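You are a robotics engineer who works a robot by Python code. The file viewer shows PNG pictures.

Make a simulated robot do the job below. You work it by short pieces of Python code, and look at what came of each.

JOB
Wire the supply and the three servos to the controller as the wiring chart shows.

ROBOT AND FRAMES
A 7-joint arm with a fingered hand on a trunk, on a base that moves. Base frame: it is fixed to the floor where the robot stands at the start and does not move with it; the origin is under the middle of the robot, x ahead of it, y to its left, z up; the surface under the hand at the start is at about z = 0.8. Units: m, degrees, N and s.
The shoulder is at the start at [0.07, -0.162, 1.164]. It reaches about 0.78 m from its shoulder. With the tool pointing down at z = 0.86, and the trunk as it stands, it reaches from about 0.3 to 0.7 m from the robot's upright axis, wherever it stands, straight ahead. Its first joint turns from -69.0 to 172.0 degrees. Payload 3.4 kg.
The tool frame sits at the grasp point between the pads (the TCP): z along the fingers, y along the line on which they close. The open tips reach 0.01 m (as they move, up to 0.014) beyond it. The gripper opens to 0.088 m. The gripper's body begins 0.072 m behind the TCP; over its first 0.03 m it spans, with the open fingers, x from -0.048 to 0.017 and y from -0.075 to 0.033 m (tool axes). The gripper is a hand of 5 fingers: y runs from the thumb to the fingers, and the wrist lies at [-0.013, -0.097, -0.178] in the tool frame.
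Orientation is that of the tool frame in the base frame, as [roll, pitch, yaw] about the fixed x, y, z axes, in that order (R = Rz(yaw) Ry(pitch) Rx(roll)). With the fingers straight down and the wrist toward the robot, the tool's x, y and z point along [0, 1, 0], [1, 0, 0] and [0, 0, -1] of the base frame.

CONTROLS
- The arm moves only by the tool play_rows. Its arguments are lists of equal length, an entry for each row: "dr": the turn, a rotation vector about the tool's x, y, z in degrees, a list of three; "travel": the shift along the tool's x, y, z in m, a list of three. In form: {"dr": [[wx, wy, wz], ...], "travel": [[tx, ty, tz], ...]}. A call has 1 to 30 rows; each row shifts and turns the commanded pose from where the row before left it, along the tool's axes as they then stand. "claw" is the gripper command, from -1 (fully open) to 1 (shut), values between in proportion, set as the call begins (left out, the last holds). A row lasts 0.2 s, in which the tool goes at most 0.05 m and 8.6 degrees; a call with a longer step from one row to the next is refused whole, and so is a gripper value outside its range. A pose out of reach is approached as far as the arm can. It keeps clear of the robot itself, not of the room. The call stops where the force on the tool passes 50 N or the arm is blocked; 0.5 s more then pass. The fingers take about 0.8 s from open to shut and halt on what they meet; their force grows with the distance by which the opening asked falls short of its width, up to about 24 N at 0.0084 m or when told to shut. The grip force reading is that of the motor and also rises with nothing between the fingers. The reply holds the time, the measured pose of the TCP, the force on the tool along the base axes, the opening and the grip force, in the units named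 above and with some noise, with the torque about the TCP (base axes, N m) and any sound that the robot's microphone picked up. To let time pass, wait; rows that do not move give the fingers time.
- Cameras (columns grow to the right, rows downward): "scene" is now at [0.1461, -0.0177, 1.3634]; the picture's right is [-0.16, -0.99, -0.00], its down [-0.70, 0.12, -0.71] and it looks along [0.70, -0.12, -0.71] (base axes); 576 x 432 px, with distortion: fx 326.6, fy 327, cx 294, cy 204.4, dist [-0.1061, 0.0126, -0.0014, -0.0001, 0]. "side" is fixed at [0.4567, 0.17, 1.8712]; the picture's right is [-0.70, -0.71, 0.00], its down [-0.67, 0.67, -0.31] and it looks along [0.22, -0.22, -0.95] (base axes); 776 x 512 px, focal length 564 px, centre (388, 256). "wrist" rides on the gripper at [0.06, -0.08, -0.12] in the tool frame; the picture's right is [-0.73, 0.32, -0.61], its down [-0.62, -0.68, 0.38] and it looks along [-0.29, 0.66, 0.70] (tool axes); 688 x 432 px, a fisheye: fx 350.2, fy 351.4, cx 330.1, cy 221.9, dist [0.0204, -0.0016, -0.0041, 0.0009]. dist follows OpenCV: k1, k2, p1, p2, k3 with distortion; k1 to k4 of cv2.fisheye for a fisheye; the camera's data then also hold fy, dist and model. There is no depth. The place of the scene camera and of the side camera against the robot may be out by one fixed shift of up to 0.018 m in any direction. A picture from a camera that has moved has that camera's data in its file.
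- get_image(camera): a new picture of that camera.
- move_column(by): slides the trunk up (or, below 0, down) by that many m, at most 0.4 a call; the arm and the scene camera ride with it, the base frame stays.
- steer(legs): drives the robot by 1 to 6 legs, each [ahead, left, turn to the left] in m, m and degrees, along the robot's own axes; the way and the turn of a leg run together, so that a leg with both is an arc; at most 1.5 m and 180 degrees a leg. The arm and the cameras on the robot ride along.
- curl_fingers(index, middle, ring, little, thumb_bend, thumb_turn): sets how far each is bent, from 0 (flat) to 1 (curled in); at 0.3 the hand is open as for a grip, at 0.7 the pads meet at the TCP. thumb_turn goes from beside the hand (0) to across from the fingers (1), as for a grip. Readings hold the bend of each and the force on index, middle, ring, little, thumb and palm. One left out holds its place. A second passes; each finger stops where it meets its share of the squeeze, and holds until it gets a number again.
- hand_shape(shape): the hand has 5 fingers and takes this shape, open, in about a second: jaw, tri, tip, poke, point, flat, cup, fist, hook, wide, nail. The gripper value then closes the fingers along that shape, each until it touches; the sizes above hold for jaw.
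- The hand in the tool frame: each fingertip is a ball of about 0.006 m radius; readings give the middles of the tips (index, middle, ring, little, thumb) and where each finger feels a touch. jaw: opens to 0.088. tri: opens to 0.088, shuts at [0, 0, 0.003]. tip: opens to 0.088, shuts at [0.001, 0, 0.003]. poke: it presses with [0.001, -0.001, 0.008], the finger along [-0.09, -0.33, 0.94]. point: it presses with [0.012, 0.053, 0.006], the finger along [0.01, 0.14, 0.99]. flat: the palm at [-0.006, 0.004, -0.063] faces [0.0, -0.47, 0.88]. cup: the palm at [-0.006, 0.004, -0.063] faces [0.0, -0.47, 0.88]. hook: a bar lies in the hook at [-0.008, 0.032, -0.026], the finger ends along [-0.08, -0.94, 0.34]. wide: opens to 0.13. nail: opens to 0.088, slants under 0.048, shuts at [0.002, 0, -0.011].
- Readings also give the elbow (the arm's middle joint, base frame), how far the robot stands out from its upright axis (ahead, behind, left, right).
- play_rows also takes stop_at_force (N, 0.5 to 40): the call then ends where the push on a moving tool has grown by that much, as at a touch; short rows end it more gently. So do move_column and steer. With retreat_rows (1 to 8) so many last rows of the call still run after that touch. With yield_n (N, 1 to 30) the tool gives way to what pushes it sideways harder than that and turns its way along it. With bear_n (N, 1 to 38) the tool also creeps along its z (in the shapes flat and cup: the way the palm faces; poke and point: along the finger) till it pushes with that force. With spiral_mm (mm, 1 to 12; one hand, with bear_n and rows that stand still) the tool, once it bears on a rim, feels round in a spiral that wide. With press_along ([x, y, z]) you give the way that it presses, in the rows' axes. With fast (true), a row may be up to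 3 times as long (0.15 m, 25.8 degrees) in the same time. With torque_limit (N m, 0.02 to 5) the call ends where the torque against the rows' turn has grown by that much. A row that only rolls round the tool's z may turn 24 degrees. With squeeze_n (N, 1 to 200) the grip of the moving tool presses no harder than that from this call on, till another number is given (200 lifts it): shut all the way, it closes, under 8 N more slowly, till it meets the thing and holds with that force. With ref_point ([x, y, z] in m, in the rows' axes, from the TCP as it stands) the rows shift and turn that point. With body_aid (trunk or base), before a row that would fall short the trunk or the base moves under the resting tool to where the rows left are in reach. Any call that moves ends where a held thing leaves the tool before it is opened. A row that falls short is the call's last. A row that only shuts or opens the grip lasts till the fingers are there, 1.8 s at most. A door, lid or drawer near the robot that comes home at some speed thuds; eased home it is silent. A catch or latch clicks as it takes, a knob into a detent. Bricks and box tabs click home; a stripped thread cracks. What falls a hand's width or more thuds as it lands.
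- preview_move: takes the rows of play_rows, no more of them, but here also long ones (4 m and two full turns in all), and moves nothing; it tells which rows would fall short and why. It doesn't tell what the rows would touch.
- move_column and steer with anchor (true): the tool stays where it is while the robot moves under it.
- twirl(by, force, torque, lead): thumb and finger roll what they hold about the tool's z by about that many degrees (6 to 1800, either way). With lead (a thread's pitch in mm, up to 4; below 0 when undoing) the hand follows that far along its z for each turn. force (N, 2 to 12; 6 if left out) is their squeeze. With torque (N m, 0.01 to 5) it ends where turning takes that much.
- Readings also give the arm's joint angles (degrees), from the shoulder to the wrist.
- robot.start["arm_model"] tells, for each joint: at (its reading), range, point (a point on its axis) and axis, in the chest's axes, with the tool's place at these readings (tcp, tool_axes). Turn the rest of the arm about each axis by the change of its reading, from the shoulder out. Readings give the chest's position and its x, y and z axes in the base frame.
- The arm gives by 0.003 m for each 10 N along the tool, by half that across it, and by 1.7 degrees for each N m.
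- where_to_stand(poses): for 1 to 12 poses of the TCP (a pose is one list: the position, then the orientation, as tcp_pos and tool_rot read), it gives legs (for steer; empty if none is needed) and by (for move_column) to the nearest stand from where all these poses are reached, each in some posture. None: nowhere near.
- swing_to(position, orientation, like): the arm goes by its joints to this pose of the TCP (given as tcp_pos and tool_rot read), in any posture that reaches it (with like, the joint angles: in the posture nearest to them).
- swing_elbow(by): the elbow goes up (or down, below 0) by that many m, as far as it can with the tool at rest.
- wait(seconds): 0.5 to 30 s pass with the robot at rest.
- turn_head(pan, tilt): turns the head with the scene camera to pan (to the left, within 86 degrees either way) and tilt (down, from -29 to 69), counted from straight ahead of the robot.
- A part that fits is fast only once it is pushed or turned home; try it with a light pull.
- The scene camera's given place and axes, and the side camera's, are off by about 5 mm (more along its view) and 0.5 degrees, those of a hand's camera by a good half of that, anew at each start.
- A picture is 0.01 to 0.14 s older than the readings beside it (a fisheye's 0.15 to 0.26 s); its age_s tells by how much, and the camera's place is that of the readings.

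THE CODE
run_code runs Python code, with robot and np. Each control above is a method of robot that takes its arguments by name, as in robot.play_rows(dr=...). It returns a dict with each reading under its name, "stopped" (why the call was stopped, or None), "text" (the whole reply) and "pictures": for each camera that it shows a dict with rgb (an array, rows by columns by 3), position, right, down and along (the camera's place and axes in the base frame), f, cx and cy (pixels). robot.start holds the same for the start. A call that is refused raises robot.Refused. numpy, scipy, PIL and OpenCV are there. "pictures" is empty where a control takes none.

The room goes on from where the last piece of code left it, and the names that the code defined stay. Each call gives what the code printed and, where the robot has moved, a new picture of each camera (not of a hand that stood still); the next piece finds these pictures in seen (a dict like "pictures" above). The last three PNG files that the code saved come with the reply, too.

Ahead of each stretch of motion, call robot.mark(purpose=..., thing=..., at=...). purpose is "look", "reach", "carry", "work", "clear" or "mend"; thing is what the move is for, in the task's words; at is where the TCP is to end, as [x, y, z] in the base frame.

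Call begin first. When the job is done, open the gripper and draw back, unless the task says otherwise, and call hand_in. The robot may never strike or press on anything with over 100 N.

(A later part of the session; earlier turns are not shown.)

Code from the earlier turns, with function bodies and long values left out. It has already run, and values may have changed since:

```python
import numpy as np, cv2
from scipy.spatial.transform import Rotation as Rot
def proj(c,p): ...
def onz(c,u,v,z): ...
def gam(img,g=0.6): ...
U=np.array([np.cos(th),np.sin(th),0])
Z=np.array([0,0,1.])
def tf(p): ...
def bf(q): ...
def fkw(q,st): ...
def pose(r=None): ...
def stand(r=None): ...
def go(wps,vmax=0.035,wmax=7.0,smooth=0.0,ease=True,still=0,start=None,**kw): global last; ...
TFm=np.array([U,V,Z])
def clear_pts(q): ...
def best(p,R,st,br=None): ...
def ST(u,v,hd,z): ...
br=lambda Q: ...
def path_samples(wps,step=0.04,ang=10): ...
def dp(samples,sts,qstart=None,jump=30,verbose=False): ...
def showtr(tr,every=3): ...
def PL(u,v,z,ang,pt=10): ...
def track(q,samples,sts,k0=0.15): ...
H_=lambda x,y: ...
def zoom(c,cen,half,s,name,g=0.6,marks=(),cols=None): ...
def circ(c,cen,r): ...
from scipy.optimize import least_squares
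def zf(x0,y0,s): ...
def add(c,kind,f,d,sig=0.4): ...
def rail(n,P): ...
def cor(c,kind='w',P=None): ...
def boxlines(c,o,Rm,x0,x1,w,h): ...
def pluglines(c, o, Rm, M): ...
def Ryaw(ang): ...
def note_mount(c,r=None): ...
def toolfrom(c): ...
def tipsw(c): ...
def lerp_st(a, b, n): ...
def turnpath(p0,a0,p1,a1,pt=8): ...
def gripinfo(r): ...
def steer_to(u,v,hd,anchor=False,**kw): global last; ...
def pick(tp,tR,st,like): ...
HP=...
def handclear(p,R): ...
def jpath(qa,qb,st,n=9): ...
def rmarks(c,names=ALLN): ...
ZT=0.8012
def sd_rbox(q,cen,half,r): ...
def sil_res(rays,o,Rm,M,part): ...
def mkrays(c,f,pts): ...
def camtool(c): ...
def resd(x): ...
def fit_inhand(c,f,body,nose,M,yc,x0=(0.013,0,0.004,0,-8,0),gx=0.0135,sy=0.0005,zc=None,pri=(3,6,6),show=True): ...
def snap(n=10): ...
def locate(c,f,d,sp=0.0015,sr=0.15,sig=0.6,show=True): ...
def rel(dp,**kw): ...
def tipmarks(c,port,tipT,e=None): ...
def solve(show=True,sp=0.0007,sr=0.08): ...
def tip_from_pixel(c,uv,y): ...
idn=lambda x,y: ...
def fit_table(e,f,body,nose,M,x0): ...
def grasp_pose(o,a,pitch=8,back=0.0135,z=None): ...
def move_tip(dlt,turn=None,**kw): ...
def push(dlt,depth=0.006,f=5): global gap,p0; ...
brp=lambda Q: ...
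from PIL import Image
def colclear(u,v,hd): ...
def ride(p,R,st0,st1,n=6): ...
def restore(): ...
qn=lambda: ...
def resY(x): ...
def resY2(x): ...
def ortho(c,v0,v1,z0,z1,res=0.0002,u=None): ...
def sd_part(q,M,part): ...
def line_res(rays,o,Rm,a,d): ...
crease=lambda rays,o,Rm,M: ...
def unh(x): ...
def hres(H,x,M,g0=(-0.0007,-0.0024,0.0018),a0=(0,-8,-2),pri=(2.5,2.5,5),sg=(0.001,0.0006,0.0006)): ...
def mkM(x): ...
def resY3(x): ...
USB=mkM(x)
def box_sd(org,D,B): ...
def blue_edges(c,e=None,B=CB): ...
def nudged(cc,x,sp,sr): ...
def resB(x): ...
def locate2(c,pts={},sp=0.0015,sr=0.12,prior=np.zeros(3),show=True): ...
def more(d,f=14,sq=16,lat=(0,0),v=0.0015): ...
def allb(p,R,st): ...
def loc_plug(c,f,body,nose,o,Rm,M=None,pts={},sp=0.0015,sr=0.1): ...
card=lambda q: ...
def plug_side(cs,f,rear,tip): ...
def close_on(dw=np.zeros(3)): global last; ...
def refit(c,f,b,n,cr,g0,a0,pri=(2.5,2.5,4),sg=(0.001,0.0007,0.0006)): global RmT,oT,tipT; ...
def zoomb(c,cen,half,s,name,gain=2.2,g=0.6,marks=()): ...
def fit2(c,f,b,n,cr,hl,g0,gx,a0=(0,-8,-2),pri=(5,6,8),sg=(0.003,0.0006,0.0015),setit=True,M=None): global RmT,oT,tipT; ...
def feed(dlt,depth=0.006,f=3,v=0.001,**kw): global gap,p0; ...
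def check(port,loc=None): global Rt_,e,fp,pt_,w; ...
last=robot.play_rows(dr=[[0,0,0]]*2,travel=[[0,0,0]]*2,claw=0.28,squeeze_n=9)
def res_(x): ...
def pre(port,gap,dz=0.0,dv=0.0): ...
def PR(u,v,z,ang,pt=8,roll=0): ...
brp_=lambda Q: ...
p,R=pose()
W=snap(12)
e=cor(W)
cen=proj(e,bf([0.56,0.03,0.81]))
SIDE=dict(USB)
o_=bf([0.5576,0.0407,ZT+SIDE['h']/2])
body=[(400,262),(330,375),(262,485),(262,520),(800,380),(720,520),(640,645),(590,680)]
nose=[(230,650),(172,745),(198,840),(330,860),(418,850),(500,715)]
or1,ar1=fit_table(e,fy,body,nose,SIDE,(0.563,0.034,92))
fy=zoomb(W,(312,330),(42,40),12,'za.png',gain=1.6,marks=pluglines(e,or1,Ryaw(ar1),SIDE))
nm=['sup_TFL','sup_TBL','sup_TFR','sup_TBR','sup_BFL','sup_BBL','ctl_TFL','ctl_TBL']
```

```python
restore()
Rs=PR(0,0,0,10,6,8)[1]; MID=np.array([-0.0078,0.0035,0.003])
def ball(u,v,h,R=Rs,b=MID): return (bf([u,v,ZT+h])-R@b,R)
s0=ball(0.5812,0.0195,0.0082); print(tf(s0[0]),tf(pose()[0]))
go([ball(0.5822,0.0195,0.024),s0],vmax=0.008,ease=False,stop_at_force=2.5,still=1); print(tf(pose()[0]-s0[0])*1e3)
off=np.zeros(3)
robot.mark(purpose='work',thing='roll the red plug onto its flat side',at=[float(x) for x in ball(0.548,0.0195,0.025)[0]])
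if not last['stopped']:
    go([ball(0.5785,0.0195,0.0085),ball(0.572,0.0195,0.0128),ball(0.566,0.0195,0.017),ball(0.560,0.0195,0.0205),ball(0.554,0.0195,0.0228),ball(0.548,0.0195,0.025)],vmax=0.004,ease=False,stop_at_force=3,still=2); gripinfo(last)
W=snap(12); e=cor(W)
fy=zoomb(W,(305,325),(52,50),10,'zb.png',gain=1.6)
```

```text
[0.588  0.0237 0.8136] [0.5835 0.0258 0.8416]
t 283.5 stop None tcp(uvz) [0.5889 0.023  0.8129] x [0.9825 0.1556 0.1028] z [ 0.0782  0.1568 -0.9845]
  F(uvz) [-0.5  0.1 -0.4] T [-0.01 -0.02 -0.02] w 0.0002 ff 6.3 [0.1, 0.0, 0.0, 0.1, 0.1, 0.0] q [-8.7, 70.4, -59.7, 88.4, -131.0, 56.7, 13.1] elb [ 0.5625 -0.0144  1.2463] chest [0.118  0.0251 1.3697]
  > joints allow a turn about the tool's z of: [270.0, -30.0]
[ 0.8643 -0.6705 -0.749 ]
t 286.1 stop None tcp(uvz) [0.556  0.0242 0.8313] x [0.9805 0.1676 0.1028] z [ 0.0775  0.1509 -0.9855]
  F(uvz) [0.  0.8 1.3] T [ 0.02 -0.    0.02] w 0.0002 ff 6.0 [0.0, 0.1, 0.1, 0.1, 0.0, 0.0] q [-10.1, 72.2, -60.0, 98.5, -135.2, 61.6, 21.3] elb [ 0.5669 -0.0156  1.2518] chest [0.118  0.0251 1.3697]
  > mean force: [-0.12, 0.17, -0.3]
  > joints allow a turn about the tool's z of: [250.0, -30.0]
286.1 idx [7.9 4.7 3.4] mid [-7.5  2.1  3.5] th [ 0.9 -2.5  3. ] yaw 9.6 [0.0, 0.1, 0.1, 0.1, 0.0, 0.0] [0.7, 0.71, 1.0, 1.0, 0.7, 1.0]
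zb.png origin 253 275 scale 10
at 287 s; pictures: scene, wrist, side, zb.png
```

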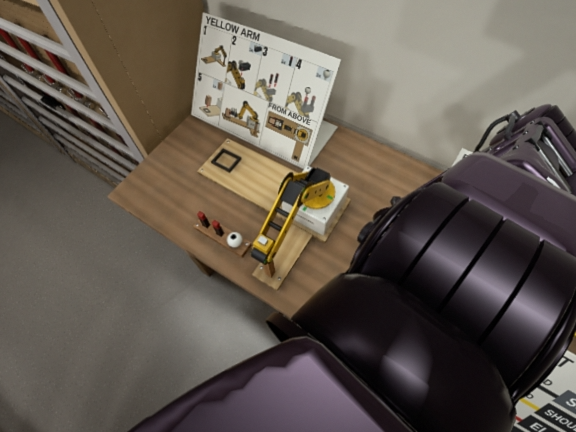

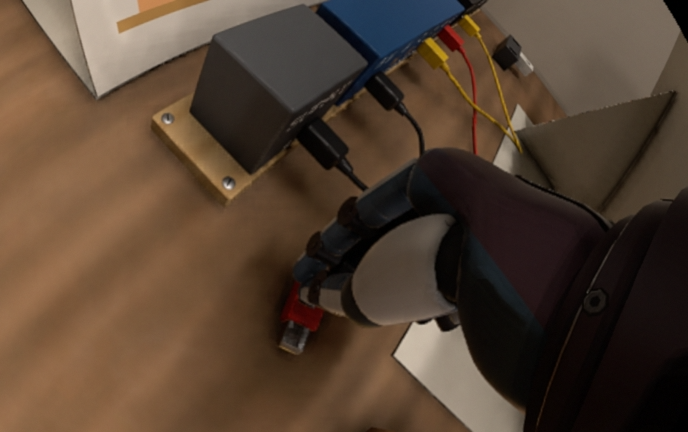

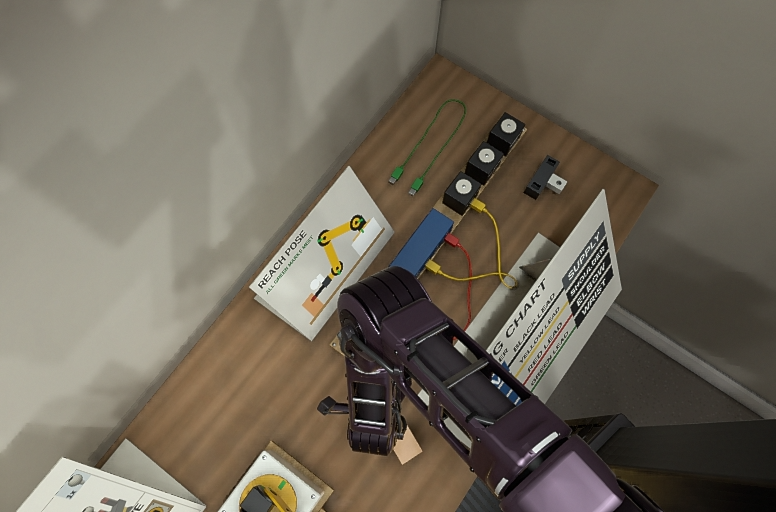

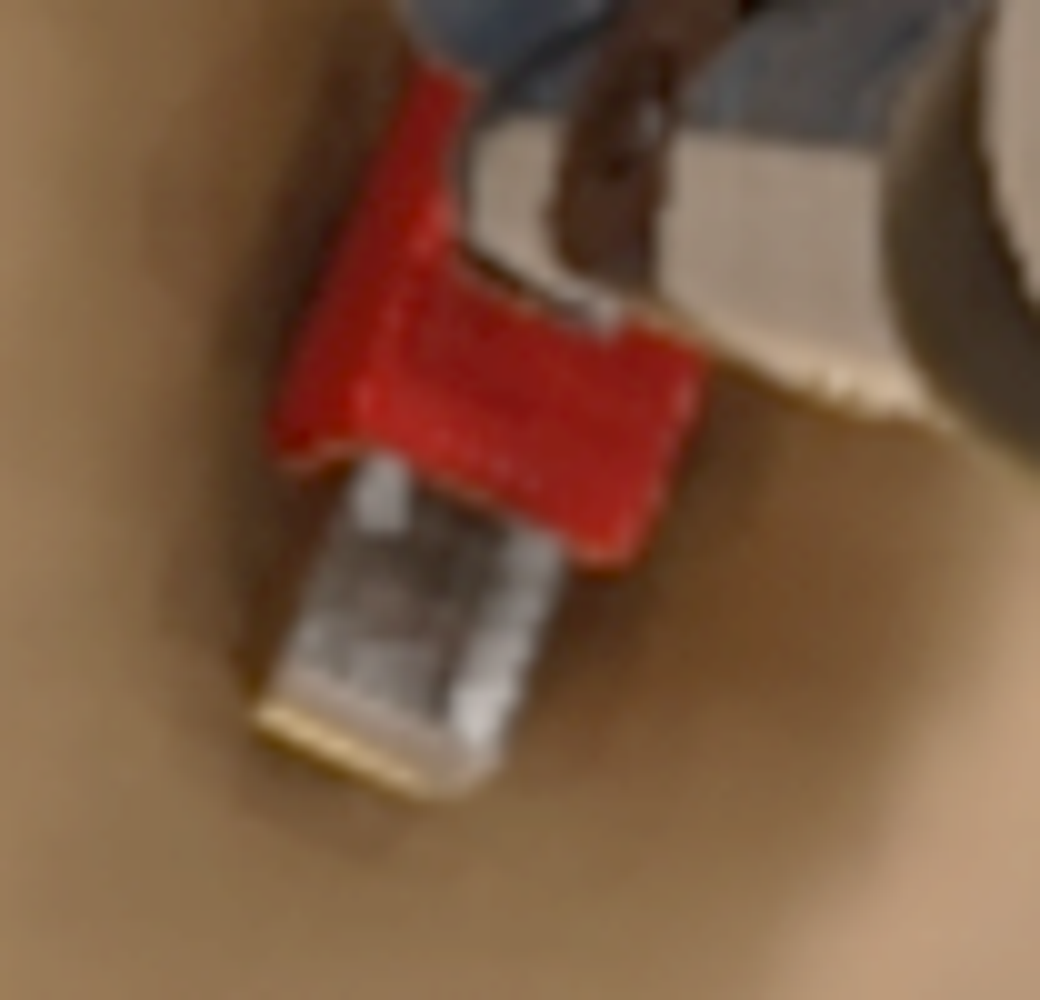

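```python
restore()
WR5=W
body=[(408,85),(340,250),(275,420),(285,462),(708,385),(668,480),(636,555),(600,568)]
nose=[(238,670),(250,725),(330,775),(440,802),(503,765),(545,640),(568,570)]
or1,ar1=fit_table(e,fy,body,nose,USB,(0.545,0.036,95))
fy=zoomb(W,(305,325),(52,50),10,'za.png',gain=1.6,marks=pluglines(e,or1,Ryaw(ar1),USB))
fy3=zoomb(W,(293,340),(22,22),22,'zb.png',gain=2.0)
```

```text
front centre, angle [546.77  35.51 106.35] rms 1.32
za.png origin 253 275 scale 10
zb.png origin 271 318 scale 22
at 287 s; pictures: za.png, zb.png
```

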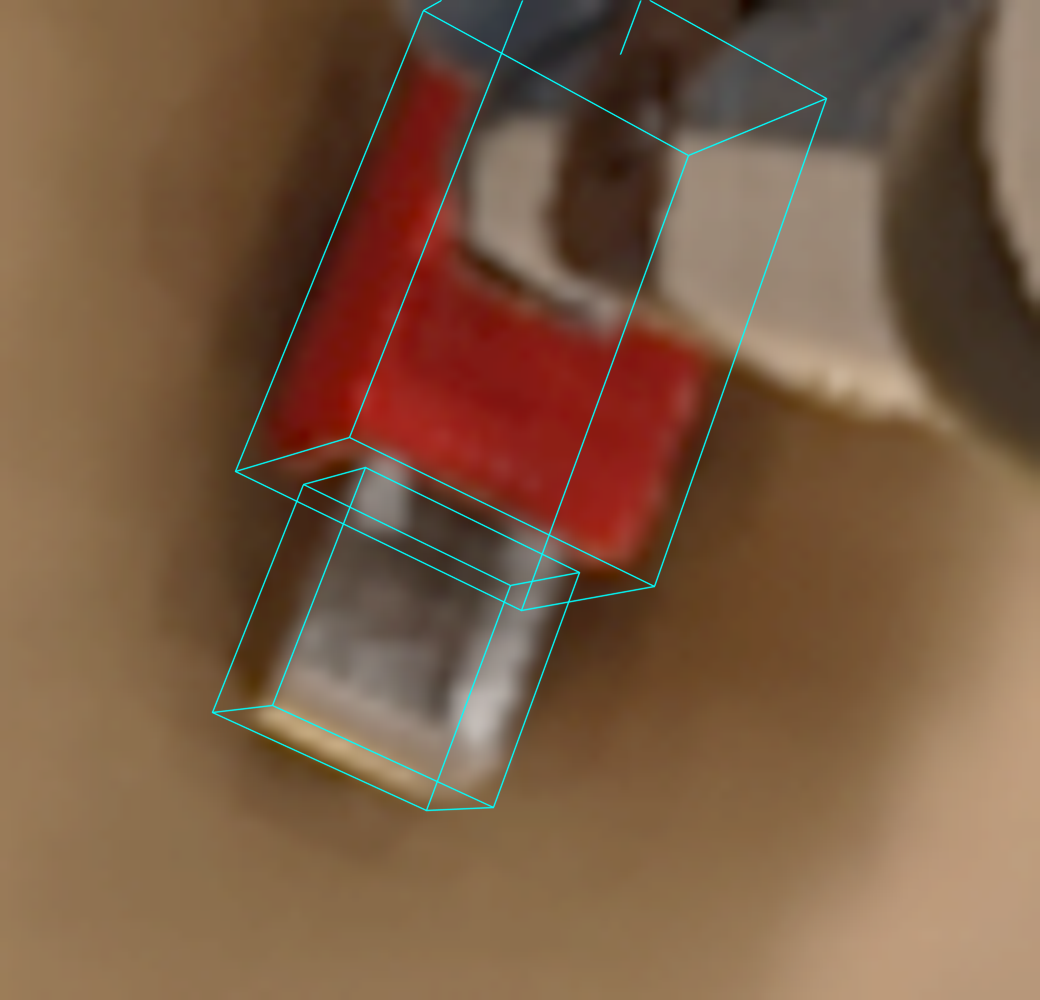

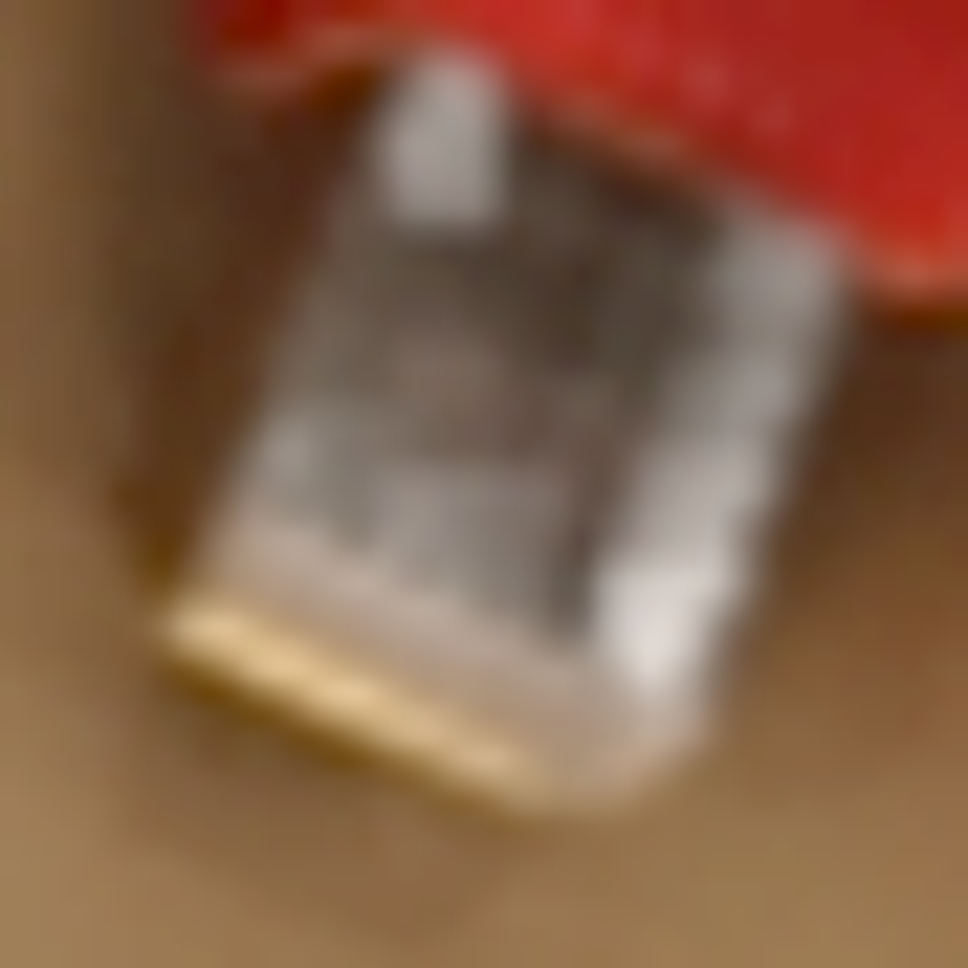

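```python
restore()
Rs2=PR(0,0,0,10,2,8)[1]; IDX=np.array([0.0078,0.0046,0.0033])
b2=lambda u,v,h: ball(u,v,h,Rs2,IDX)
robot.mark(purpose='work',thing='turn the red plug toward the rail',at=[float(x) for x in b2(0.568,0.040,0.008)[0]])
go([b2(0.545,0.029,0.027),b2(0.531,0.035,0.022),b2(0.5295,0.0355,0.0083)],vmax=0.009,ease=False,stop_at_force=2.5,still=1); print(tf(pose()[0]-b2(0.5295,0.0355,0.0083)[0])*1e3)
if not last['stopped']:
    go([b2(0.5345,0.0367,0.0083),b2(0.544,0.0405,0.0083),b2(0.554,0.0422,0.0083),b2(0.565,0.0405,0.0083)],vmax=0.005,ease=False,stop_at_force=3,still=2); gripinfo(last)
W=snap(12); e=cor(W)
fy=zoomb(W,(305,290),(62,55),9,'zb.png',gain=1.6)
```

```text
t 289.9 stop None tcp(uvz) [0.5211 0.0379 0.8134] x [0.9856 0.1649 0.0366] z [ 0.0134  0.1398 -0.9901]
  F(uvz) [ 0.3  1.  -0.5] T [-0.02  0.01  0.02] w 0.0002 ff 6.1 [0.1, 0.1, 0.1, 0.1, 0.0, 0.0] q [-8.0, 67.0, -60.1, 97.2, -134.0, 64.3, 19.1] elb [ 0.554  -0.0141  1.2284] chest [0.1178 0.0251 1.3697]
  > joints allow a turn about the tool's z of: [250.0, -30.0]
[ 0.1305 -0.2735  0.2635]
t 292.1 stop None tcp(uvz) [0.5548 0.0443 0.8137] x [0.9857 0.1649 0.0349] z [ 0.0096  0.1515 -0.9884]
  F(uvz) [ 0.4 -0.3  0.1] T [0.   0.02 0.03] w 0.0002 ff 6.2 [0.0, 0.0, 0.0, 0.1, 0.1, 0.0] q [-6.6, 68.6, -59.1, 91.8, -129.2, 61.0, 11.9] elb [ 0.559  -0.0084  1.233 ] chest [0.118  0.0252 1.3697]
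  > mean force: [0.1, 0.26, 0.15]
  > joints allow a turn about the tool's z of: [260.0, -40.0]
292.1 idx [7.9 4.7 3.4] mid [-7.5  2.1  3.5] th [ 0.9 -2.5  3. ] yaw 9.6 [0.0, 0.0, 0.0, 0.1, 0.1, 0.0] [0.7, 0.71, 1.0, 1.0, 0.7, 1.0]
zb.png origin 243 235 scale 9
at 293 s; pictures: scene, wrist, side, zb.png
```

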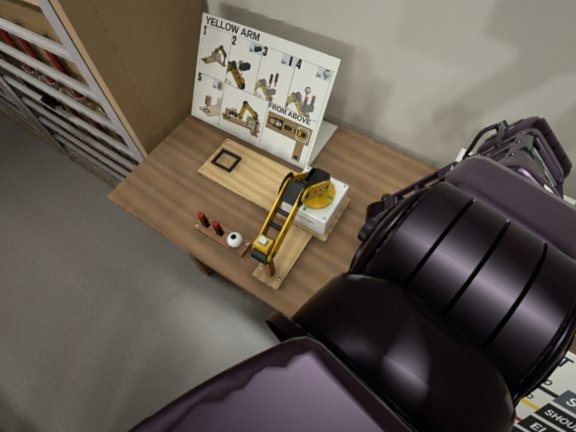

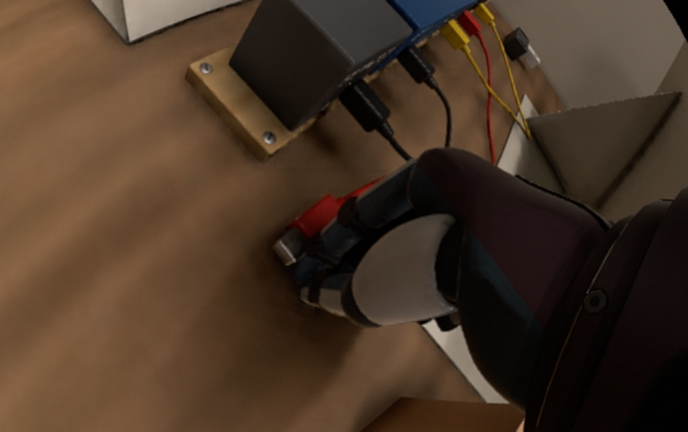

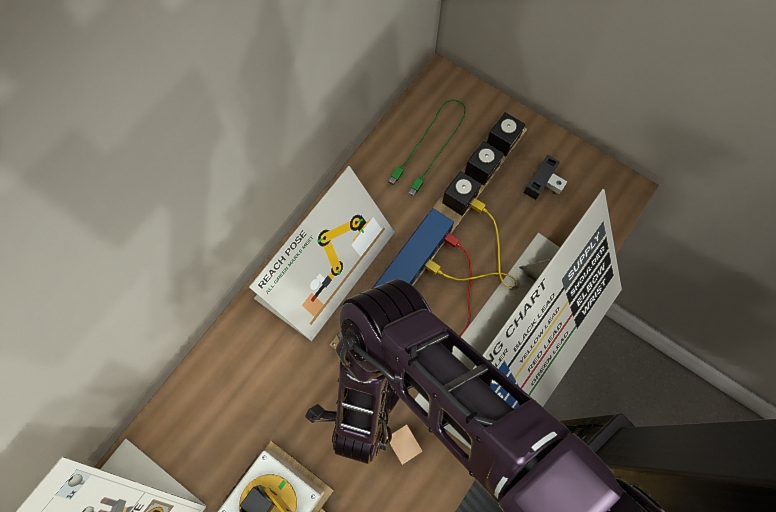

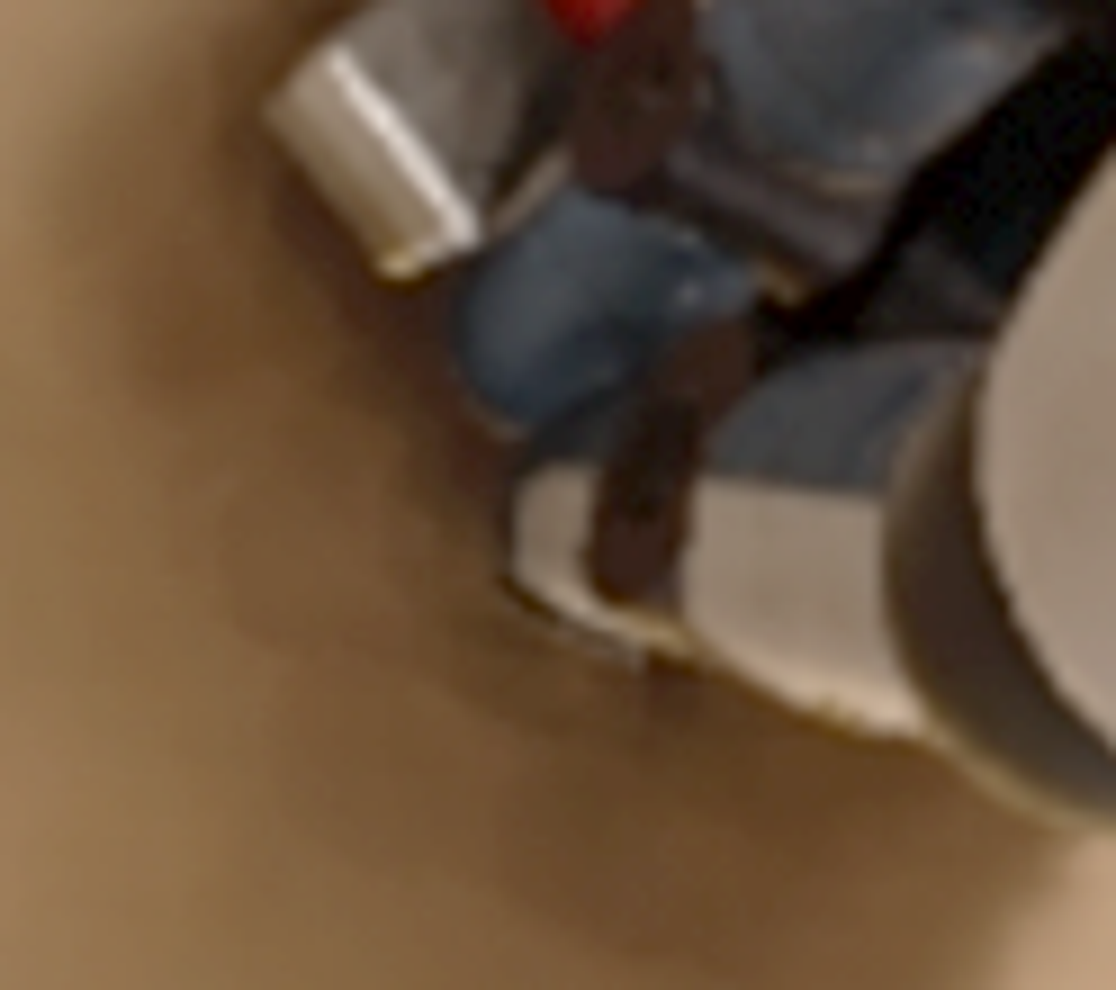

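```python
restore()
fy=zoomb(W,(325,222),(60,52),9,'zb.png',gain=1.6)
a=onz(e,283,252,ZT+0.007); b=onz(e,332,203,ZT+0.009); print(tf(a),tf(b),np.degrees(np.arctan2(*tf(a-b)[[1,0]])))
print(tf(onz(e,378,180,ZT+0.004)))
```

```text
zb.png origin 265 170 scale 9
[0.5773 0.0427 0.8082] [0.5759 0.0062 0.8102] 87.8304400757696
[ 0.564  -0.0346  0.8052]
at 293 s; pictures: zb.png
```

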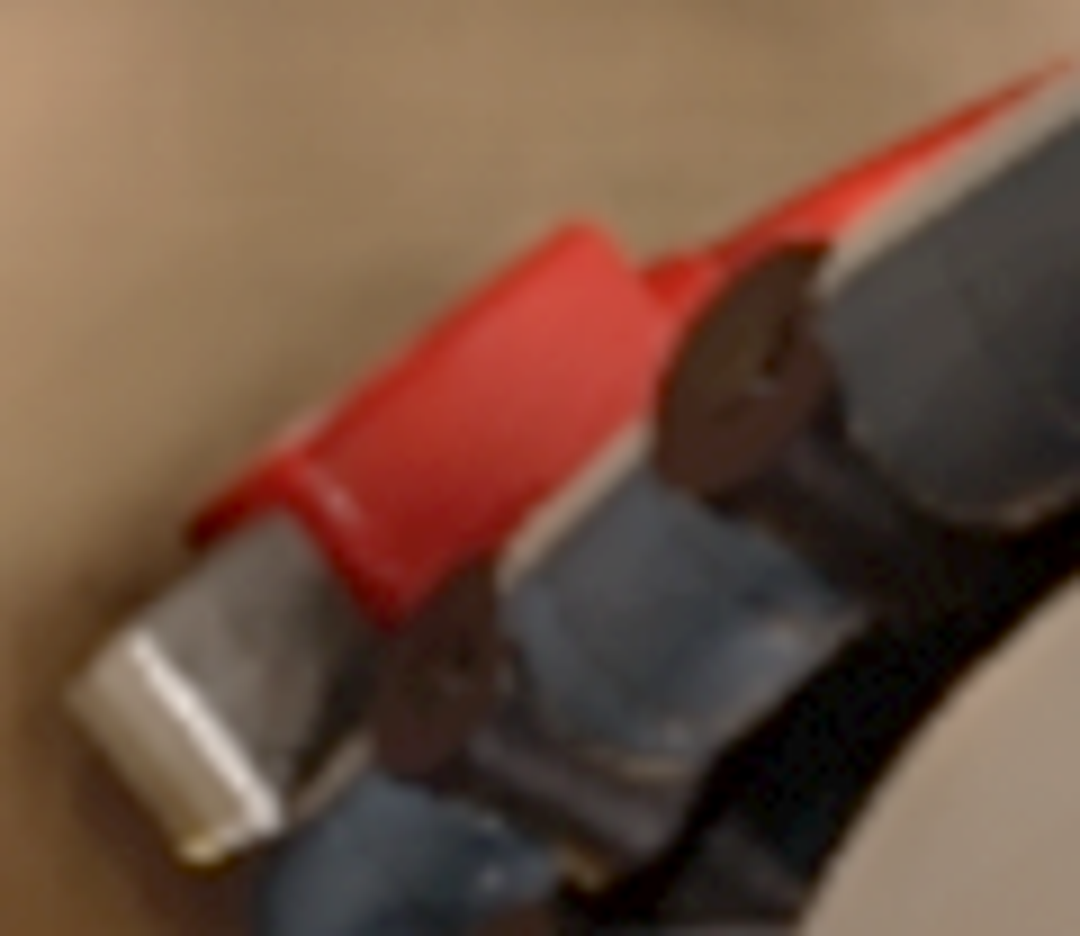

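```python
restore()
body=[(190,530),(250,475),(350,395),(450,312),(560,222),(595,222),(635,262)]
nose=[(180,580),(110,640),(68,695),(120,780),(190,858),(240,850),(330,780)]
B=mkrays(e,fy,body); N=mkrays(e,fy,nose)
def hgt(ro): 
    ro=np.radians(ro); return (USB['w']/2-USB['r'])*abs(np.sin(ro))+(USB['h']/2-USB['r'])*abs(np.cos(ro))+USB['r']
def mk(x): return bf([x[0]/1000,x[1]/1000,ZT+hgt(x[3])+x[5]/1000]),Ryaw(x[2])@Rot.from_euler('xy',[x[3],x[4]],degrees=True).as_matrix()
def res_(x):
    o,Rm=mk(x); return np.r_[sil_res(B,o,Rm,USB,'b')/0.0002,sil_res(N,o,Rm,USB,'n')/0.0002,x[4]/1.0,x[5]/0.4]
for r0 in (0,20,-20,60,90):
    s=least_squares(res_,[576,32,82,r0+0.1,0.1,0.01],jac='3-point',loss='soft_l1',f_scale=2); print(r0,s.x.round(1),np.sqrt(np.mean(s.fun**2)).round(2))
    if r0==0: xs=s.x
o,Rm=mk(xs)
fy=zoomb(W,(325,222),(60,52),9,'za.png',gain=1.6,marks=pluglines(e,o,Rm,USB))
```

```text
0 [575.6  32.8  83.    2.2   0.2  -0. ] 0.71
20 [575.6  32.8  83.    2.2   0.2  -0. ] 0.71
-20 [575.6  32.8  83.    2.2   0.2  -0. ] 0.71
60 [575.3  33.9  81.4  59.4   5.6   0.3] 4.03
90 [575.7  34.1  85.8  87.4  -0.6   0.2] 4.56
za.png origin 265 170 scale 9
at 293 s; pictures: za.png
```

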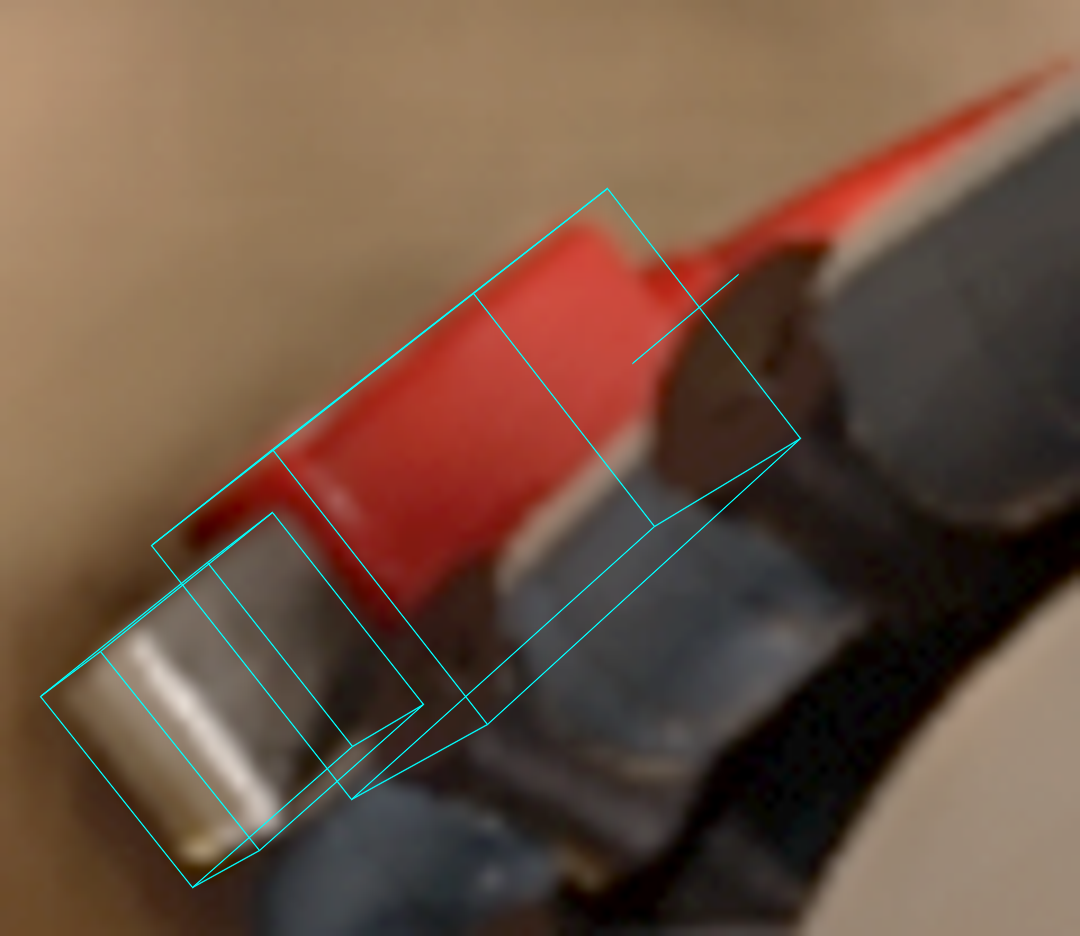

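```python
restore()
def allb2(p,R,st):
    out=[]
    for nm,b in (('A(q5<0,q6+)',lambda Q:(Q[:,2]<0)&(Q[:,5]>0)&(Q[:,4]<0)),('B(q5>0,q6+)',lambda Q:(Q[:,2]<0)&(Q[:,5]>0)&(Q[:,4]>0)),('C(q6-,q7-)',lambda Q:(Q[:,2]<0)&(Q[:,5]<0)&(Q[:,6]<0)),('D(q6-,q7+)',lambda Q:(Q[:,2]<0)&(Q[:,5]<0)&(Q[:,6]>0))):
        s,x=best(p,R,st,b)
        if s>0: out.append(f'{nm} {s:.2f} {x[0]} cl {x[1]} mg {x[2]}')
    return out
for ang,uu in ((83,0.574),(90,0.568)):
  for pt,ro in ((8,0),(6,5)):
    print('==',ang,pt,ro)
    for v0 in (-0.22,-0.16,-0.1,-0.03,0.03,0.1):
        for zc in (1.37,):
            print(v0,zc,allb2(*PR(uu,0.018,0.812,ang,pt,ro),ST(0.1155,v0,86,zc)))
```

```text
== 83 8 0
-0.22 1.37 ['A(q5<0,q6+) 0.31 [  50.   51. -123.   84. -157.   61.   -9.] cl 0.066 mg 7', 'D(q6-,q7+) 0.36 [ 27.  55. -85.  84.  14. -67. 153.] cl 0.068 mg 14']
-0.16 1.37 ['A(q5<0,q6+) 0.09 [  56.   52. -141.   90. -162.   60.    8.] cl 0.066 mg 2', 'C(q6-,q7-) 0.05 [  58.   50. -146.   90.   19.  -59. -169.] cl 0.065 mg 1', 'D(q6-,q7+) 0.38 [ 22.  61. -88.  90.   9. -66. 161.] cl 0.069 mg 11']
-0.1 1.37 ['C(q6-,q7-) 0.23 [  51.   56. -142.   94.    9.  -63. -166.] cl 0.068 mg 5', 'D(q6-,q7+) 0.36 [  4.  64. -74.  94.   0. -65. 163.] cl 0.068 mg 9']
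-0.03 1.37 ['C(q6-,q7-) 0.39 [  38.   63. -135.   96.   -2.  -65. -162.] cl 0.07 mg 10', 'D(q6-,q7+) 0.29 [-19.  65. -57.  96. -10. -62. 166.] cl 0.065 mg 6']
0.03 1.37 ['B(q5>0,q6+) 0.16 [-44.  59. -31.  94. 160.  55. -17.] cl 0.058 mg 4', 'C(q6-,q7-) 0.39 [  27.   65. -132.   94.  -10.  -65. -156.] cl 0.07 mg 15', 'D(q6-,q7+) 0.20 [-40.  61. -37.  94. -19. -56. 166.] cl 0.06 mg 6']
0.1 1.37 ['B(q5>0,q6+) 0.33 [ -7.  68. -98.  89. 157.  62.  23.] cl 0.067 mg 7', 'C(q6-,q7-) 0.38 [  20.   62. -139.   89.  -16.  -67. -142.] cl 0.069 mg 8', 'D(q6-,q7+) 0.05 [-55.  55. -24.  89. -31. -48. 170.] cl 0.052 mg 2']
== 83 6 5
-0.22 1.37 ['A(q5<0,q6+) 0.52 [  49.   54. -118.   83. -154.   56.  -16.] cl 0.077 mg 10', 'D(q6-,q7+) 0.55 [ 37.  57. -99.  83.  23. -60. 154.] cl 0.077 mg 18']
-0.16 1.37 ['A(q5<0,q6+) 0.21 [  59.   53. -143.   90. -160.   53.    4.] cl 0.077 mg 4', 'D(q6-,q7+) 0.58 [ 29.  63. -96.  90.  15. -60. 160.] cl 0.079 mg 12']
-0.1 1.37 ['C(q6-,q7-) 0.13 [  54.   58. -144.   94.   10.  -55. -168.] cl 0.079 mg 3', 'D(q6-,q7+) 0.57 [  4.  66. -72.  94.   6. -59. 158.] cl 0.078 mg 14']
-0.03 1.37 ['C(q6-,q7-) 0.39 [  41.   65. -138.   96.   -1.  -57. -164.] cl 0.081 mg 8', 'D(q6-,q7+) 0.51 [-21.  67. -53.  96.  -4. -56. 161.] cl 0.076 mg 11']
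0.03 1.37 ['C(q6-,q7-) 0.61 [  30.   67. -133.   94.  -11.  -58. -157.] cl 0.081 mg 14', 'D(q6-,q7+) 0.40 [-43.  63. -32.  94. -13. -50. 161.] cl 0.07 mg 11']
0.1 1.37 ['B(q5>0,q6+) 0.44 [-37.  69. -57.  90. 155.  50.   7.] cl 0.074 mg 9', 'C(q6-,q7-) 0.58 [  19.   67. -133.   90.  -20.  -59. -145.] cl 0.079 mg 14', 'D(q6-,q7+) 0.26 [-57.  56. -20.  90. -25. -42. 164.] cl 0.063 mg 8']
== 90 8 0
-0.22 1.37 ['A(q5<0,q6+) 0.20 [  58.   48. -139.   85. -160.   58.   -1.] cl 0.062 mg 4', 'D(q6-,q7+) 0.33 [ 25.  56. -84.  85.   9. -64. 150.] cl 0.067 mg 17']
-0.16 1.37 ['C(q6-,q7-) 0.03 [  57.   50. -146.   92.   12.  -60. -171.] cl 0.064 mg 1', 'D(q6-,q7+) 0.35 [ 25.  62. -95.  92.   4. -64. 162.] cl 0.068 mg 10']
-0.1 1.37 ['C(q6-,q7-) 0.21 [  49.   57. -142.   95.    3.  -64. -168.] cl 0.067 mg 4', 'D(q6-,q7+) 0.34 [  7.  65. -81.  95.  -5. -63. 164.] cl 0.067 mg 8']
-0.03 1.37 ['B(q5>0,q6+) 0.08 [-37.  57. -30.  96. 162.  56. -30.] cl 0.056 mg 2', 'C(q6-,q7-) 0.36 [  36.   63. -135.   96.   -8.  -66. -164.] cl 0.068 mg 8', 'D(q6-,q7+) 0.27 [-22.  65. -55.  96. -16. -60. 164.] cl 0.063 mg 8']
0.03 1.37 ['B(q5>0,q6+) 0.29 [-16.  69. -75.  94. 158.  60.   2.] cl 0.064 mg 6', 'C(q6-,q7-) 0.36 [  29.   63. -138.   94.  -15.  -67. -155.] cl 0.068 mg 9', 'D(q6-,q7+) 0.18 [-39.  63. -42.  94. -25. -55. 168.] cl 0.059 mg 4']
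0.1 1.37 ['B(q5>0,q6+) 0.34 [  13.   64. -131.   88.  157.   68.   32.] cl 0.067 mg 7', 'C(q6-,q7-) 0.34 [  17.   62. -137.   88.  -22.  -70. -145.] cl 0.067 mg 10', 'D(q6-,q7+) 0.00 [-56.  55. -24.  88. -39. -46. 171.] cl 0.05 mg 1']
== 90 6 5
-0.22 1.37 ['A(q5<0,q6+) 0.36 [  58.   51. -136.   85. -157.   52.   -9.] cl 0.073 mg 7', 'D(q6-,q7+) 0.51 [ 36.  58. -98.  85.  18. -58. 151.] cl 0.076 mg 21']
-0.16 1.37 ['D(q6-,q7+) 0.55 [  33.   63. -103.   91.   11.  -57.  161.] cl 0.077 mg 11']
-0.1 1.37 ['C(q6-,q7-) 0.08 [  53.   59. -144.   95.    4.  -56. -170.] cl 0.077 mg 2', 'D(q6-,q7+) 0.54 [  8.  67. -80.  95.   1. -57. 159.] cl 0.077 mg 13']
-0.03 1.37 ['C(q6-,q7-) 0.27 [  40.   65. -137.   96.   -7.  -58. -167.] cl 0.079 mg 5', 'D(q6-,q7+) 0.47 [-23.  67. -52.  96. -10. -54. 159.] cl 0.073 mg 13']
0.03 1.37 ['B(q5>0,q6+) 0.17 [-37.  67. -45.  94. 161.  50. -13.] cl 0.071 mg 3', 'C(q6-,q7-) 0.57 [  28.   67. -132.   94.  -16.  -59. -160.] cl 0.078 mg 12', 'D(q6-,q7+) 0.39 [-41.  65. -38.  94. -19. -49. 163.] cl 0.069 mg 9']
0.1 1.37 ['B(q5>0,q6+) 0.53 [   5.   69. -115.   89.  153.   58.   26.] cl 0.076 mg 11', 'C(q6-,q7-) 0.54 [  16.   66. -132.   89.  -25.  -61. -148.] cl 0.077 mg 15', 'D(q6-,q7+) 0.21 [-58.  56. -20.  89. -32. -40. 164.] cl 0.06 mg 8']
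at 293 s; pictures: none, as the robot has not moved
```

```python
restore()
print((HP*1000).round(0).tolist())
brA=lambda Q:(Q[:,2]<0)&(Q[:,5]>0)&(Q[:,4]<0)
def supclear(p,R):
    q=(p+HP@R.T)@TFm.T
    box=lambda lo,hi: np.linalg.norm(np.maximum(0,np.maximum(np.array(lo)-q,q-np.array(hi))),axis=-1).min()
    return round(box([0.6144,-0.07,0.8],[0.663,-0.0046,0.867]),3),round(box([0.611,-0.6,0.8],[0.67,0.016,0.8146]),3),round(box([0.575,-0.045,0.825],[0.6144,-0.028,0.841]),3)
def segcl(q,st):
    pp,RR,pts,axs=fkw(q,st)
    return round(clear_pts(np.linspace(pts[1],pts[3],15)@TFm.T).min(),3),round(clear_pts(np.linspace(pts[3],pts[5],15)@TFm.T).min(),3)
for ang in (50,57,64,72):
    for pt,ro in ((8,0),(6,4)):
        P=PR(0.573,0.019,0.812,ang,pt,ro); print('==',ang,pt,ro,supclear(*P))
        for v0 in (-0.22,-0.16,-0.1,-0.03,0.025):
            st=ST(0.1155,v0,86,1.37); s,x=best(*P,st,brA)
            if s>0: print('    ',v0,round(s,2),*x,segcl(x[0],st))
```

```text
[[-48.0, 40.0, -20.0], [-48.0, 40.0, -70.0], [-48.0, -30.0, 0.0], [-48.0, -55.0, -60.0], [-48.0, -75.0, -100.0], [-48.0, 20.0, -100.0], [20.0, 40.0, -20.0], [20.0, 40.0, -70.0], [20.0, -30.0, 0.0], [20.0, -55.0, -60.0], [20.0, -75.0, -100.0], [20.0, 20.0, -100.0], [40.0, -100.0, -140.0], [40.0, -100.0, -100.0], [40.0, -60.0, -140.0], [40.0, -60.0, -100.0], [80.0, -100.0, -140.0], [80.0, -100.0, -100.0], [80.0, -60.0, -140.0], [80.0, -60.0, -100.0], [0.0, 12.0, 9.0], [0.0, -16.0, 9.0]]
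== 50 8 0 (np.float64(0.011), np.float64(0.02), np.float64(0.004))
     -0.22 0.29 [  45.   47. -105.   74. -135.   72.   -6.] 0.064 9 [ 0.53 -0.09  1.2 ] (np.float64(0.163), np.float64(0.06))
     -0.16 0.37 [  35.   55.  -98.   83. -143.   73.   -2.] 0.069 8 [ 0.54 -0.08  1.2 ] (np.float64(0.175), np.float64(0.07))
     -0.1 0.45 [  53.   54. -136.   90. -140.   62.   20.] 0.072 11 [0.55 0.02 1.23] (np.float64(0.203), np.float64(0.073))
     -0.03 0.54 [  42.   61. -130.   94. -152.   62.   24.] 0.077 12 [0.56 0.04 1.23] (np.float64(0.206), np.float64(0.078))
     0.025 0.26 [  43.   60. -142.   95. -158.   59.   37.] 0.083 5 [0.56 0.09 1.23] (np.float64(0.215), np.float64(0.085))
== 50 6 4 (np.float64(0.011), np.float64(0.017), np.float64(0.003))
     -0.22 0.48 [  39.   50.  -94.   74. -137.   71.  -12.] 0.074 10 [ 0.53 -0.11  1.2 ] (np.float64(0.164), np.float64(0.073))
     -0.16 0.54 [  36.   57.  -98.   84. -141.   69.   -5.] 0.077 12 [ 0.55 -0.08  1.21] (np.float64(0.185), np.float64(0.077))
     -0.1 0.6 [  51.   58. -132.   90. -141.   58.   14.] 0.08 15 [ 0.56 -0.    1.24] (np.float64(0.211), np.float64(0.082))
     -0.03 0.62 [  44.   63. -132.   95. -152.   56.   22.] 0.084 12 [0.57 0.03 1.24] (np.float64(0.215), np.float64(0.082))
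     0.025 0.19 [  41.   65. -137.   96. -160.   54.   32.] 0.088 4 [0.57 0.07 1.24] (np.float64(0.223), np.float64(0.088))
== 57 8 0 (np.float64(0.016), np.float64(0.02), np.float64(0.0))
     -0.22 0.27 [  40.   49.  -99.   76. -143.   73.  -10.] 0.064 8 [ 0.53 -0.1   1.2 ] (np.float64(0.161), np.float64(0.062))
     -0.16 0.34 [  29.   56.  -91.   85. -151.   74.   -7.] 0.067 7 [ 0.54 -0.1   1.2 ] (np.float64(0.17), np.float64(0.067))
     -0.1 0.36 [  30.   61. -103.   92. -154.   70.    4.] 0.068 10 [ 0.56 -0.05  1.22] (np.float64(0.19), np.float64(0.066))
     -0.03 0.33 [  45.   60. -137.   95. -157.   62.   26.] 0.072 7 [0.56 0.04 1.23] (np.float64(0.207), np.float64(0.074))
== 57 6 4 (np.float64(0.016), np.float64(0.017), np.float64(0.001))
     -0.22 0.45 [  34.   52.  -87.   77. -144.   72.  -18.] 0.072 9 [ 0.53 -0.13  1.19] (np.float64(0.163), np.float64(0.074))
     -0.16 0.5 [  34.   58.  -98.   86. -146.   68.   -8.] 0.075 13 [ 0.55 -0.09  1.21] (np.float64(0.185), np.float64(0.074))
     -0.1 0.53 [  37.   63. -111.   92. -150.   63.    3.] 0.077 14 [ 0.56 -0.04  1.23] (np.float64(0.206), np.float64(0.078))
     -0.03 0.33 [  47.   62. -138.   95. -157.   56.   24.] 0.08 7 [0.57 0.04 1.24] (np.float64(0.217), np.float64(0.082))
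== 64 8 0 (np.float64(0.021), np.float64(0.02), np.float64(0.0))
     -0.22 0.27 [  39.   51.  -99.   79. -149.   71.  -13.] 0.064 10 [ 0.53 -0.11  1.2 ] (np.float64(0.167), np.float64(0.063))
     -0.16 0.32 [  27.   57.  -90.   87. -157.   73.  -10.] 0.066 7 [ 0.55 -0.1   1.2 ] (np.float64(0.171), np.float64(0.064))
     -0.1 0.33 [  39.   60. -117.   93. -157.   67.    7.] 0.066 7 [ 0.56 -0.03  1.23] (np.float64(0.198), np.float64(0.065))
     -0.03 0.05 [  47.   58. -142.   96. -163.   63.   27.] 0.068 1 [0.56 0.05 1.23] (np.float64(0.206), np.float64(0.069))
== 64 6 4 (np.float64(0.021), np.float64(0.017), np.float64(0.001))
     -0.22 0.43 [  32.   53.  -87.   79. -149.   70.  -21.] 0.072 11 [ 0.54 -0.13  1.19] (np.float64(0.164), np.float64(0.072))
     -0.16 0.48 [  33.   59.  -97.   87. -151.   66.  -11.] 0.074 13 [ 0.55 -0.1   1.21] (np.float64(0.188), np.float64(0.075))
     -0.1 0.5 [  49.   59. -132.   93. -153.   59.   10.] 0.075 11 [ 0.56 -0.01  1.24] (np.float64(0.211), np.float64(0.073))
     -0.03 0.03 [  49.   60. -144.   96. -163.   56.   25.] 0.077 1 [0.57 0.05 1.24] (np.float64(0.215), np.float64(0.076))
== 72 8 0 (np.float64(0.019), np.float64(0.019), np.float64(0.0))
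     -0.22 0.29 [  33.   53.  -92.   81. -157.   70.  -19.] 0.064 7 [ 0.54 -0.13  1.19] (np.float64(0.164), np.float64(0.066))
     -0.16 0.3 [  44.   56. -117.   89. -157.   66.   -2.] 0.065 7 [ 0.55 -0.07  1.22] (np.float64(0.193), np.float64(0.063))
     -0.1 0.18 [  53.   55. -142.   94. -160.   63.   17.] 0.064 4 [0.55 0.01 1.23] (np.float64(0.206), np.float64(0.066))
== 72 6 4 (np.float64(0.017), np.float64(0.017), np.float64(0.001))
     -0.22 0.44 [  35.   54.  -92.   81. -152.   66.  -23.] 0.072 12 [ 0.54 -0.13  1.2 ] (np.float64(0.172), np.float64(0.071))
     -0.16 0.47 [  46.   58. -118.   89. -153.   61.   -5.] 0.074 11 [ 0.56 -0.07  1.23] (np.float64(0.203), np.float64(0.073))
     -0.1 0.21 [  52.   58. -138.   94. -160.   58.   11.] 0.074 4 [ 0.56 -0.01  1.24] (np.float64(0.213), np.float64(0.072))
at 293 s; pictures: none, as the robot has not moved
```

```python
restore()
p,R=pose(); st0=stand()
for v1,angh in ((-0.2,38),(-0.23,40)):
    st1=ST(0.1155,v1,86,st0[3]); print('col',colclear(0.1155,v1,86))
    H=PR(0.578,0.022,0.845,angh,4,9)
    s1=path_samples([(p,R),(p+Z*0.022-U*0.002,R),H],0.03,10)
    sts,leg=lerp_st(st0,st1,10)
    s2=path_samples([H,PR(0.573,0.018,0.838,78,7,4),PR(0.573,0.018,0.812,78,7,4),PR(0.57,0.0,0.86,65,7,6),PR(0.565,-0.06,0.93,35,7,6),PR(0.565,-0.2,0.95,10,8,0),PR(0.565,-0.40,0.91,0,8,0),PR(0.57,-0.46,0.838,0,8,0),PR(0.60,-0.46,0.838,0,8,0)],0.05,10)
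    S_=[st0]*len(s1)+sts+[st1]*len(s2)
    tr=track(qn(),s1+[H]*10+s2,S_)
    for k,(t,st) in enumerate(zip(tr,S_)):
        if k%2==0: print(k,t[0].round(0),round(t[2]),t[3].round(2),np.array(segcl(t[0],st)))
```

```text
col 0.057317151278771544
0 [  -6.   68.  -59.   92. -129.   61.   12.] 20 [ 0.56 -0.01  1.23] [0.205 0.119]
2 [  -8.   74.  -61.  100. -135.   60.   12.] 21 [ 0.57 -0.02  1.26] [0.229 0.114]
4 [ -11.   77.  -65.  102. -151.   56.    8.] 13 [ 0.58 -0.02  1.28] [0.242 0.099]
6 [  -8.   76.  -64.  102. -148.   59.    4.] 16 [ 0.57 -0.04  1.27] [0.236 0.099]
8 [  -1.   72.  -61.  100. -143.   66.   -2.] 15 [ 0.57 -0.08  1.25] [0.222 0.097]
10 [   6.   67.  -60.   96. -140.   72.   -8.] 9 [ 0.56 -0.11  1.23] [0.204 0.095]
12 [  14.   62.  -60.   90. -139.   77.  -13.] 4 [ 0.55 -0.13  1.21] [0.185 0.094]
14 [  22.   56.  -62.   83. -137.   80.  -17.] 1 [ 0.54 -0.15  1.2 ] [0.167 0.092]
16 [  23.   57.  -66.   85. -141.   78.  -19.] 3 [ 0.55 -0.15  1.2 ] [0.173 0.084]
18 [  23.   59.  -72.   89. -150.   74.  -24.] 7 [ 0.55 -0.15  1.21] [0.18  0.073]
20 [  23.   61.  -78.   92. -161.   69.  -28.] 3 [ 0.55 -0.16  1.21] [0.187 0.068]
22 [  23.   61.  -78.   92. -157.   70.  -24.] 7 [ 0.55 -0.16  1.21] [0.186 0.068]
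24 [  23.   68.  -76.  103. -148.   78.  -14.] 3 [ 0.57 -0.17  1.24] [0.214 0.055]
26 [  29.   74.  -80.  110. -138.   81.   -1.] -99 [ 0.58 -0.18  1.27] [0.24  0.064]
28 [  33.   81.  -89.  117. -130.   81.   14.] -99 [ 0.59 -0.2   1.31] [0.265 0.082]
30 [  27.   90.  -93.  120. -125.   74.   26.] 7 [ 0.59 -0.23  1.34] [0.287 0.098]
32 [  19.   93. -101.  117. -132.   59.   33.] 22 [ 0.59 -0.24  1.36] [0.293 0.096]
34 [  12.   91. -109.  110. -140.   44.   42.] 24 [ 0.59 -0.25  1.35] [0.288 0.097]
36 [   4.   80. -115.   93. -148.   30.   56.] 16 [ 0.58 -0.25  1.29] [0.253 0.103]
38 [   2.   71. -119.   74. -140.   17.   52.] 24 [ 0.56 -0.25  1.25] [0.217 0.133]
col 0.057317151278771544
0 [  -6.   68.  -59.   92. -129.   61.   12.] 20 [ 0.56 -0.01  1.23] [0.205 0.119]
2 [  -8.   74.  -61.  100. -136.   60.   12.] 21 [ 0.57 -0.02  1.26] [0.229 0.113]
4 [ -11.   77.  -65.  102. -152.   56.    7.] 12 [ 0.58 -0.02  1.28] [0.242 0.098]
6 [  -8.   76.  -64.  102. -149.   60.    3.] 15 [ 0.57 -0.04  1.27] [0.236 0.097]
8 [  -0.   71.  -61.   99. -144.   67.   -4.] 14 [ 0.57 -0.08  1.25] [0.219 0.095]
10 [   8.   66.  -60.   95. -141.   74.  -10.] 7 [ 0.56 -0.12  1.22] [0.198 0.093]
12 [  17.   59.  -61.   87. -139.   79.  -16.] 2 [ 0.55 -0.14  1.2 ] [0.177 0.091]
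14 [  26.   53.  -64.   78. -137.   81.  -21.] -99 [ 0.54 -0.15  1.19] [0.159 0.089]
16 [  27.   54.  -69.   81. -141.   78.  -23.] 3 [ 0.54 -0.16  1.2 ] [0.165 0.081]
18 [  28.   57.  -76.   86. -152.   73.  -28.] 8 [ 0.55 -0.16  1.2 ] [0.175 0.069]
20 [  27.   54.  -81.   81. -159.   66.  -30.] 5 [ 0.54 -0.16  1.19] [0.162 0.072]
22 [  28.   61.  -78.   94. -150.   75.  -22.] 6 [ 0.56 -0.18  1.22] [0.195 0.061]
24 [  33.   67.  -82.  103. -140.   81.   -9.] -99 [ 0.57 -0.19  1.25] [0.222 0.056]
26 [  50.   73. -100.  110. -128.   81.    6.] -99 [ 0.59 -0.18  1.29] [0.254 0.076]
28 [  48.   82. -106.  116. -124.   80.   20.] 1 [ 0.59 -0.23  1.32] [0.272 0.089]
30 [  42.   89. -110.  118. -125.   71.   27.] 10 [ 0.59 -0.26  1.34] [0.286 0.096]
32 [  34.   92. -117.  115. -131.   57.   33.] 24 [ 0.59 -0.27  1.35] [0.29  0.096]
34 [  25.   89. -124.  107. -139.   41.   44.] 23 [ 0.59 -0.28  1.34] [0.284 0.099]
36 [  12.   72. -127.   84. -146.   25.   60.] 18 [ 0.57 -0.26  1.25] [0.221 0.11 ]
at 293 s; pictures: none, as the robot has not moved
```

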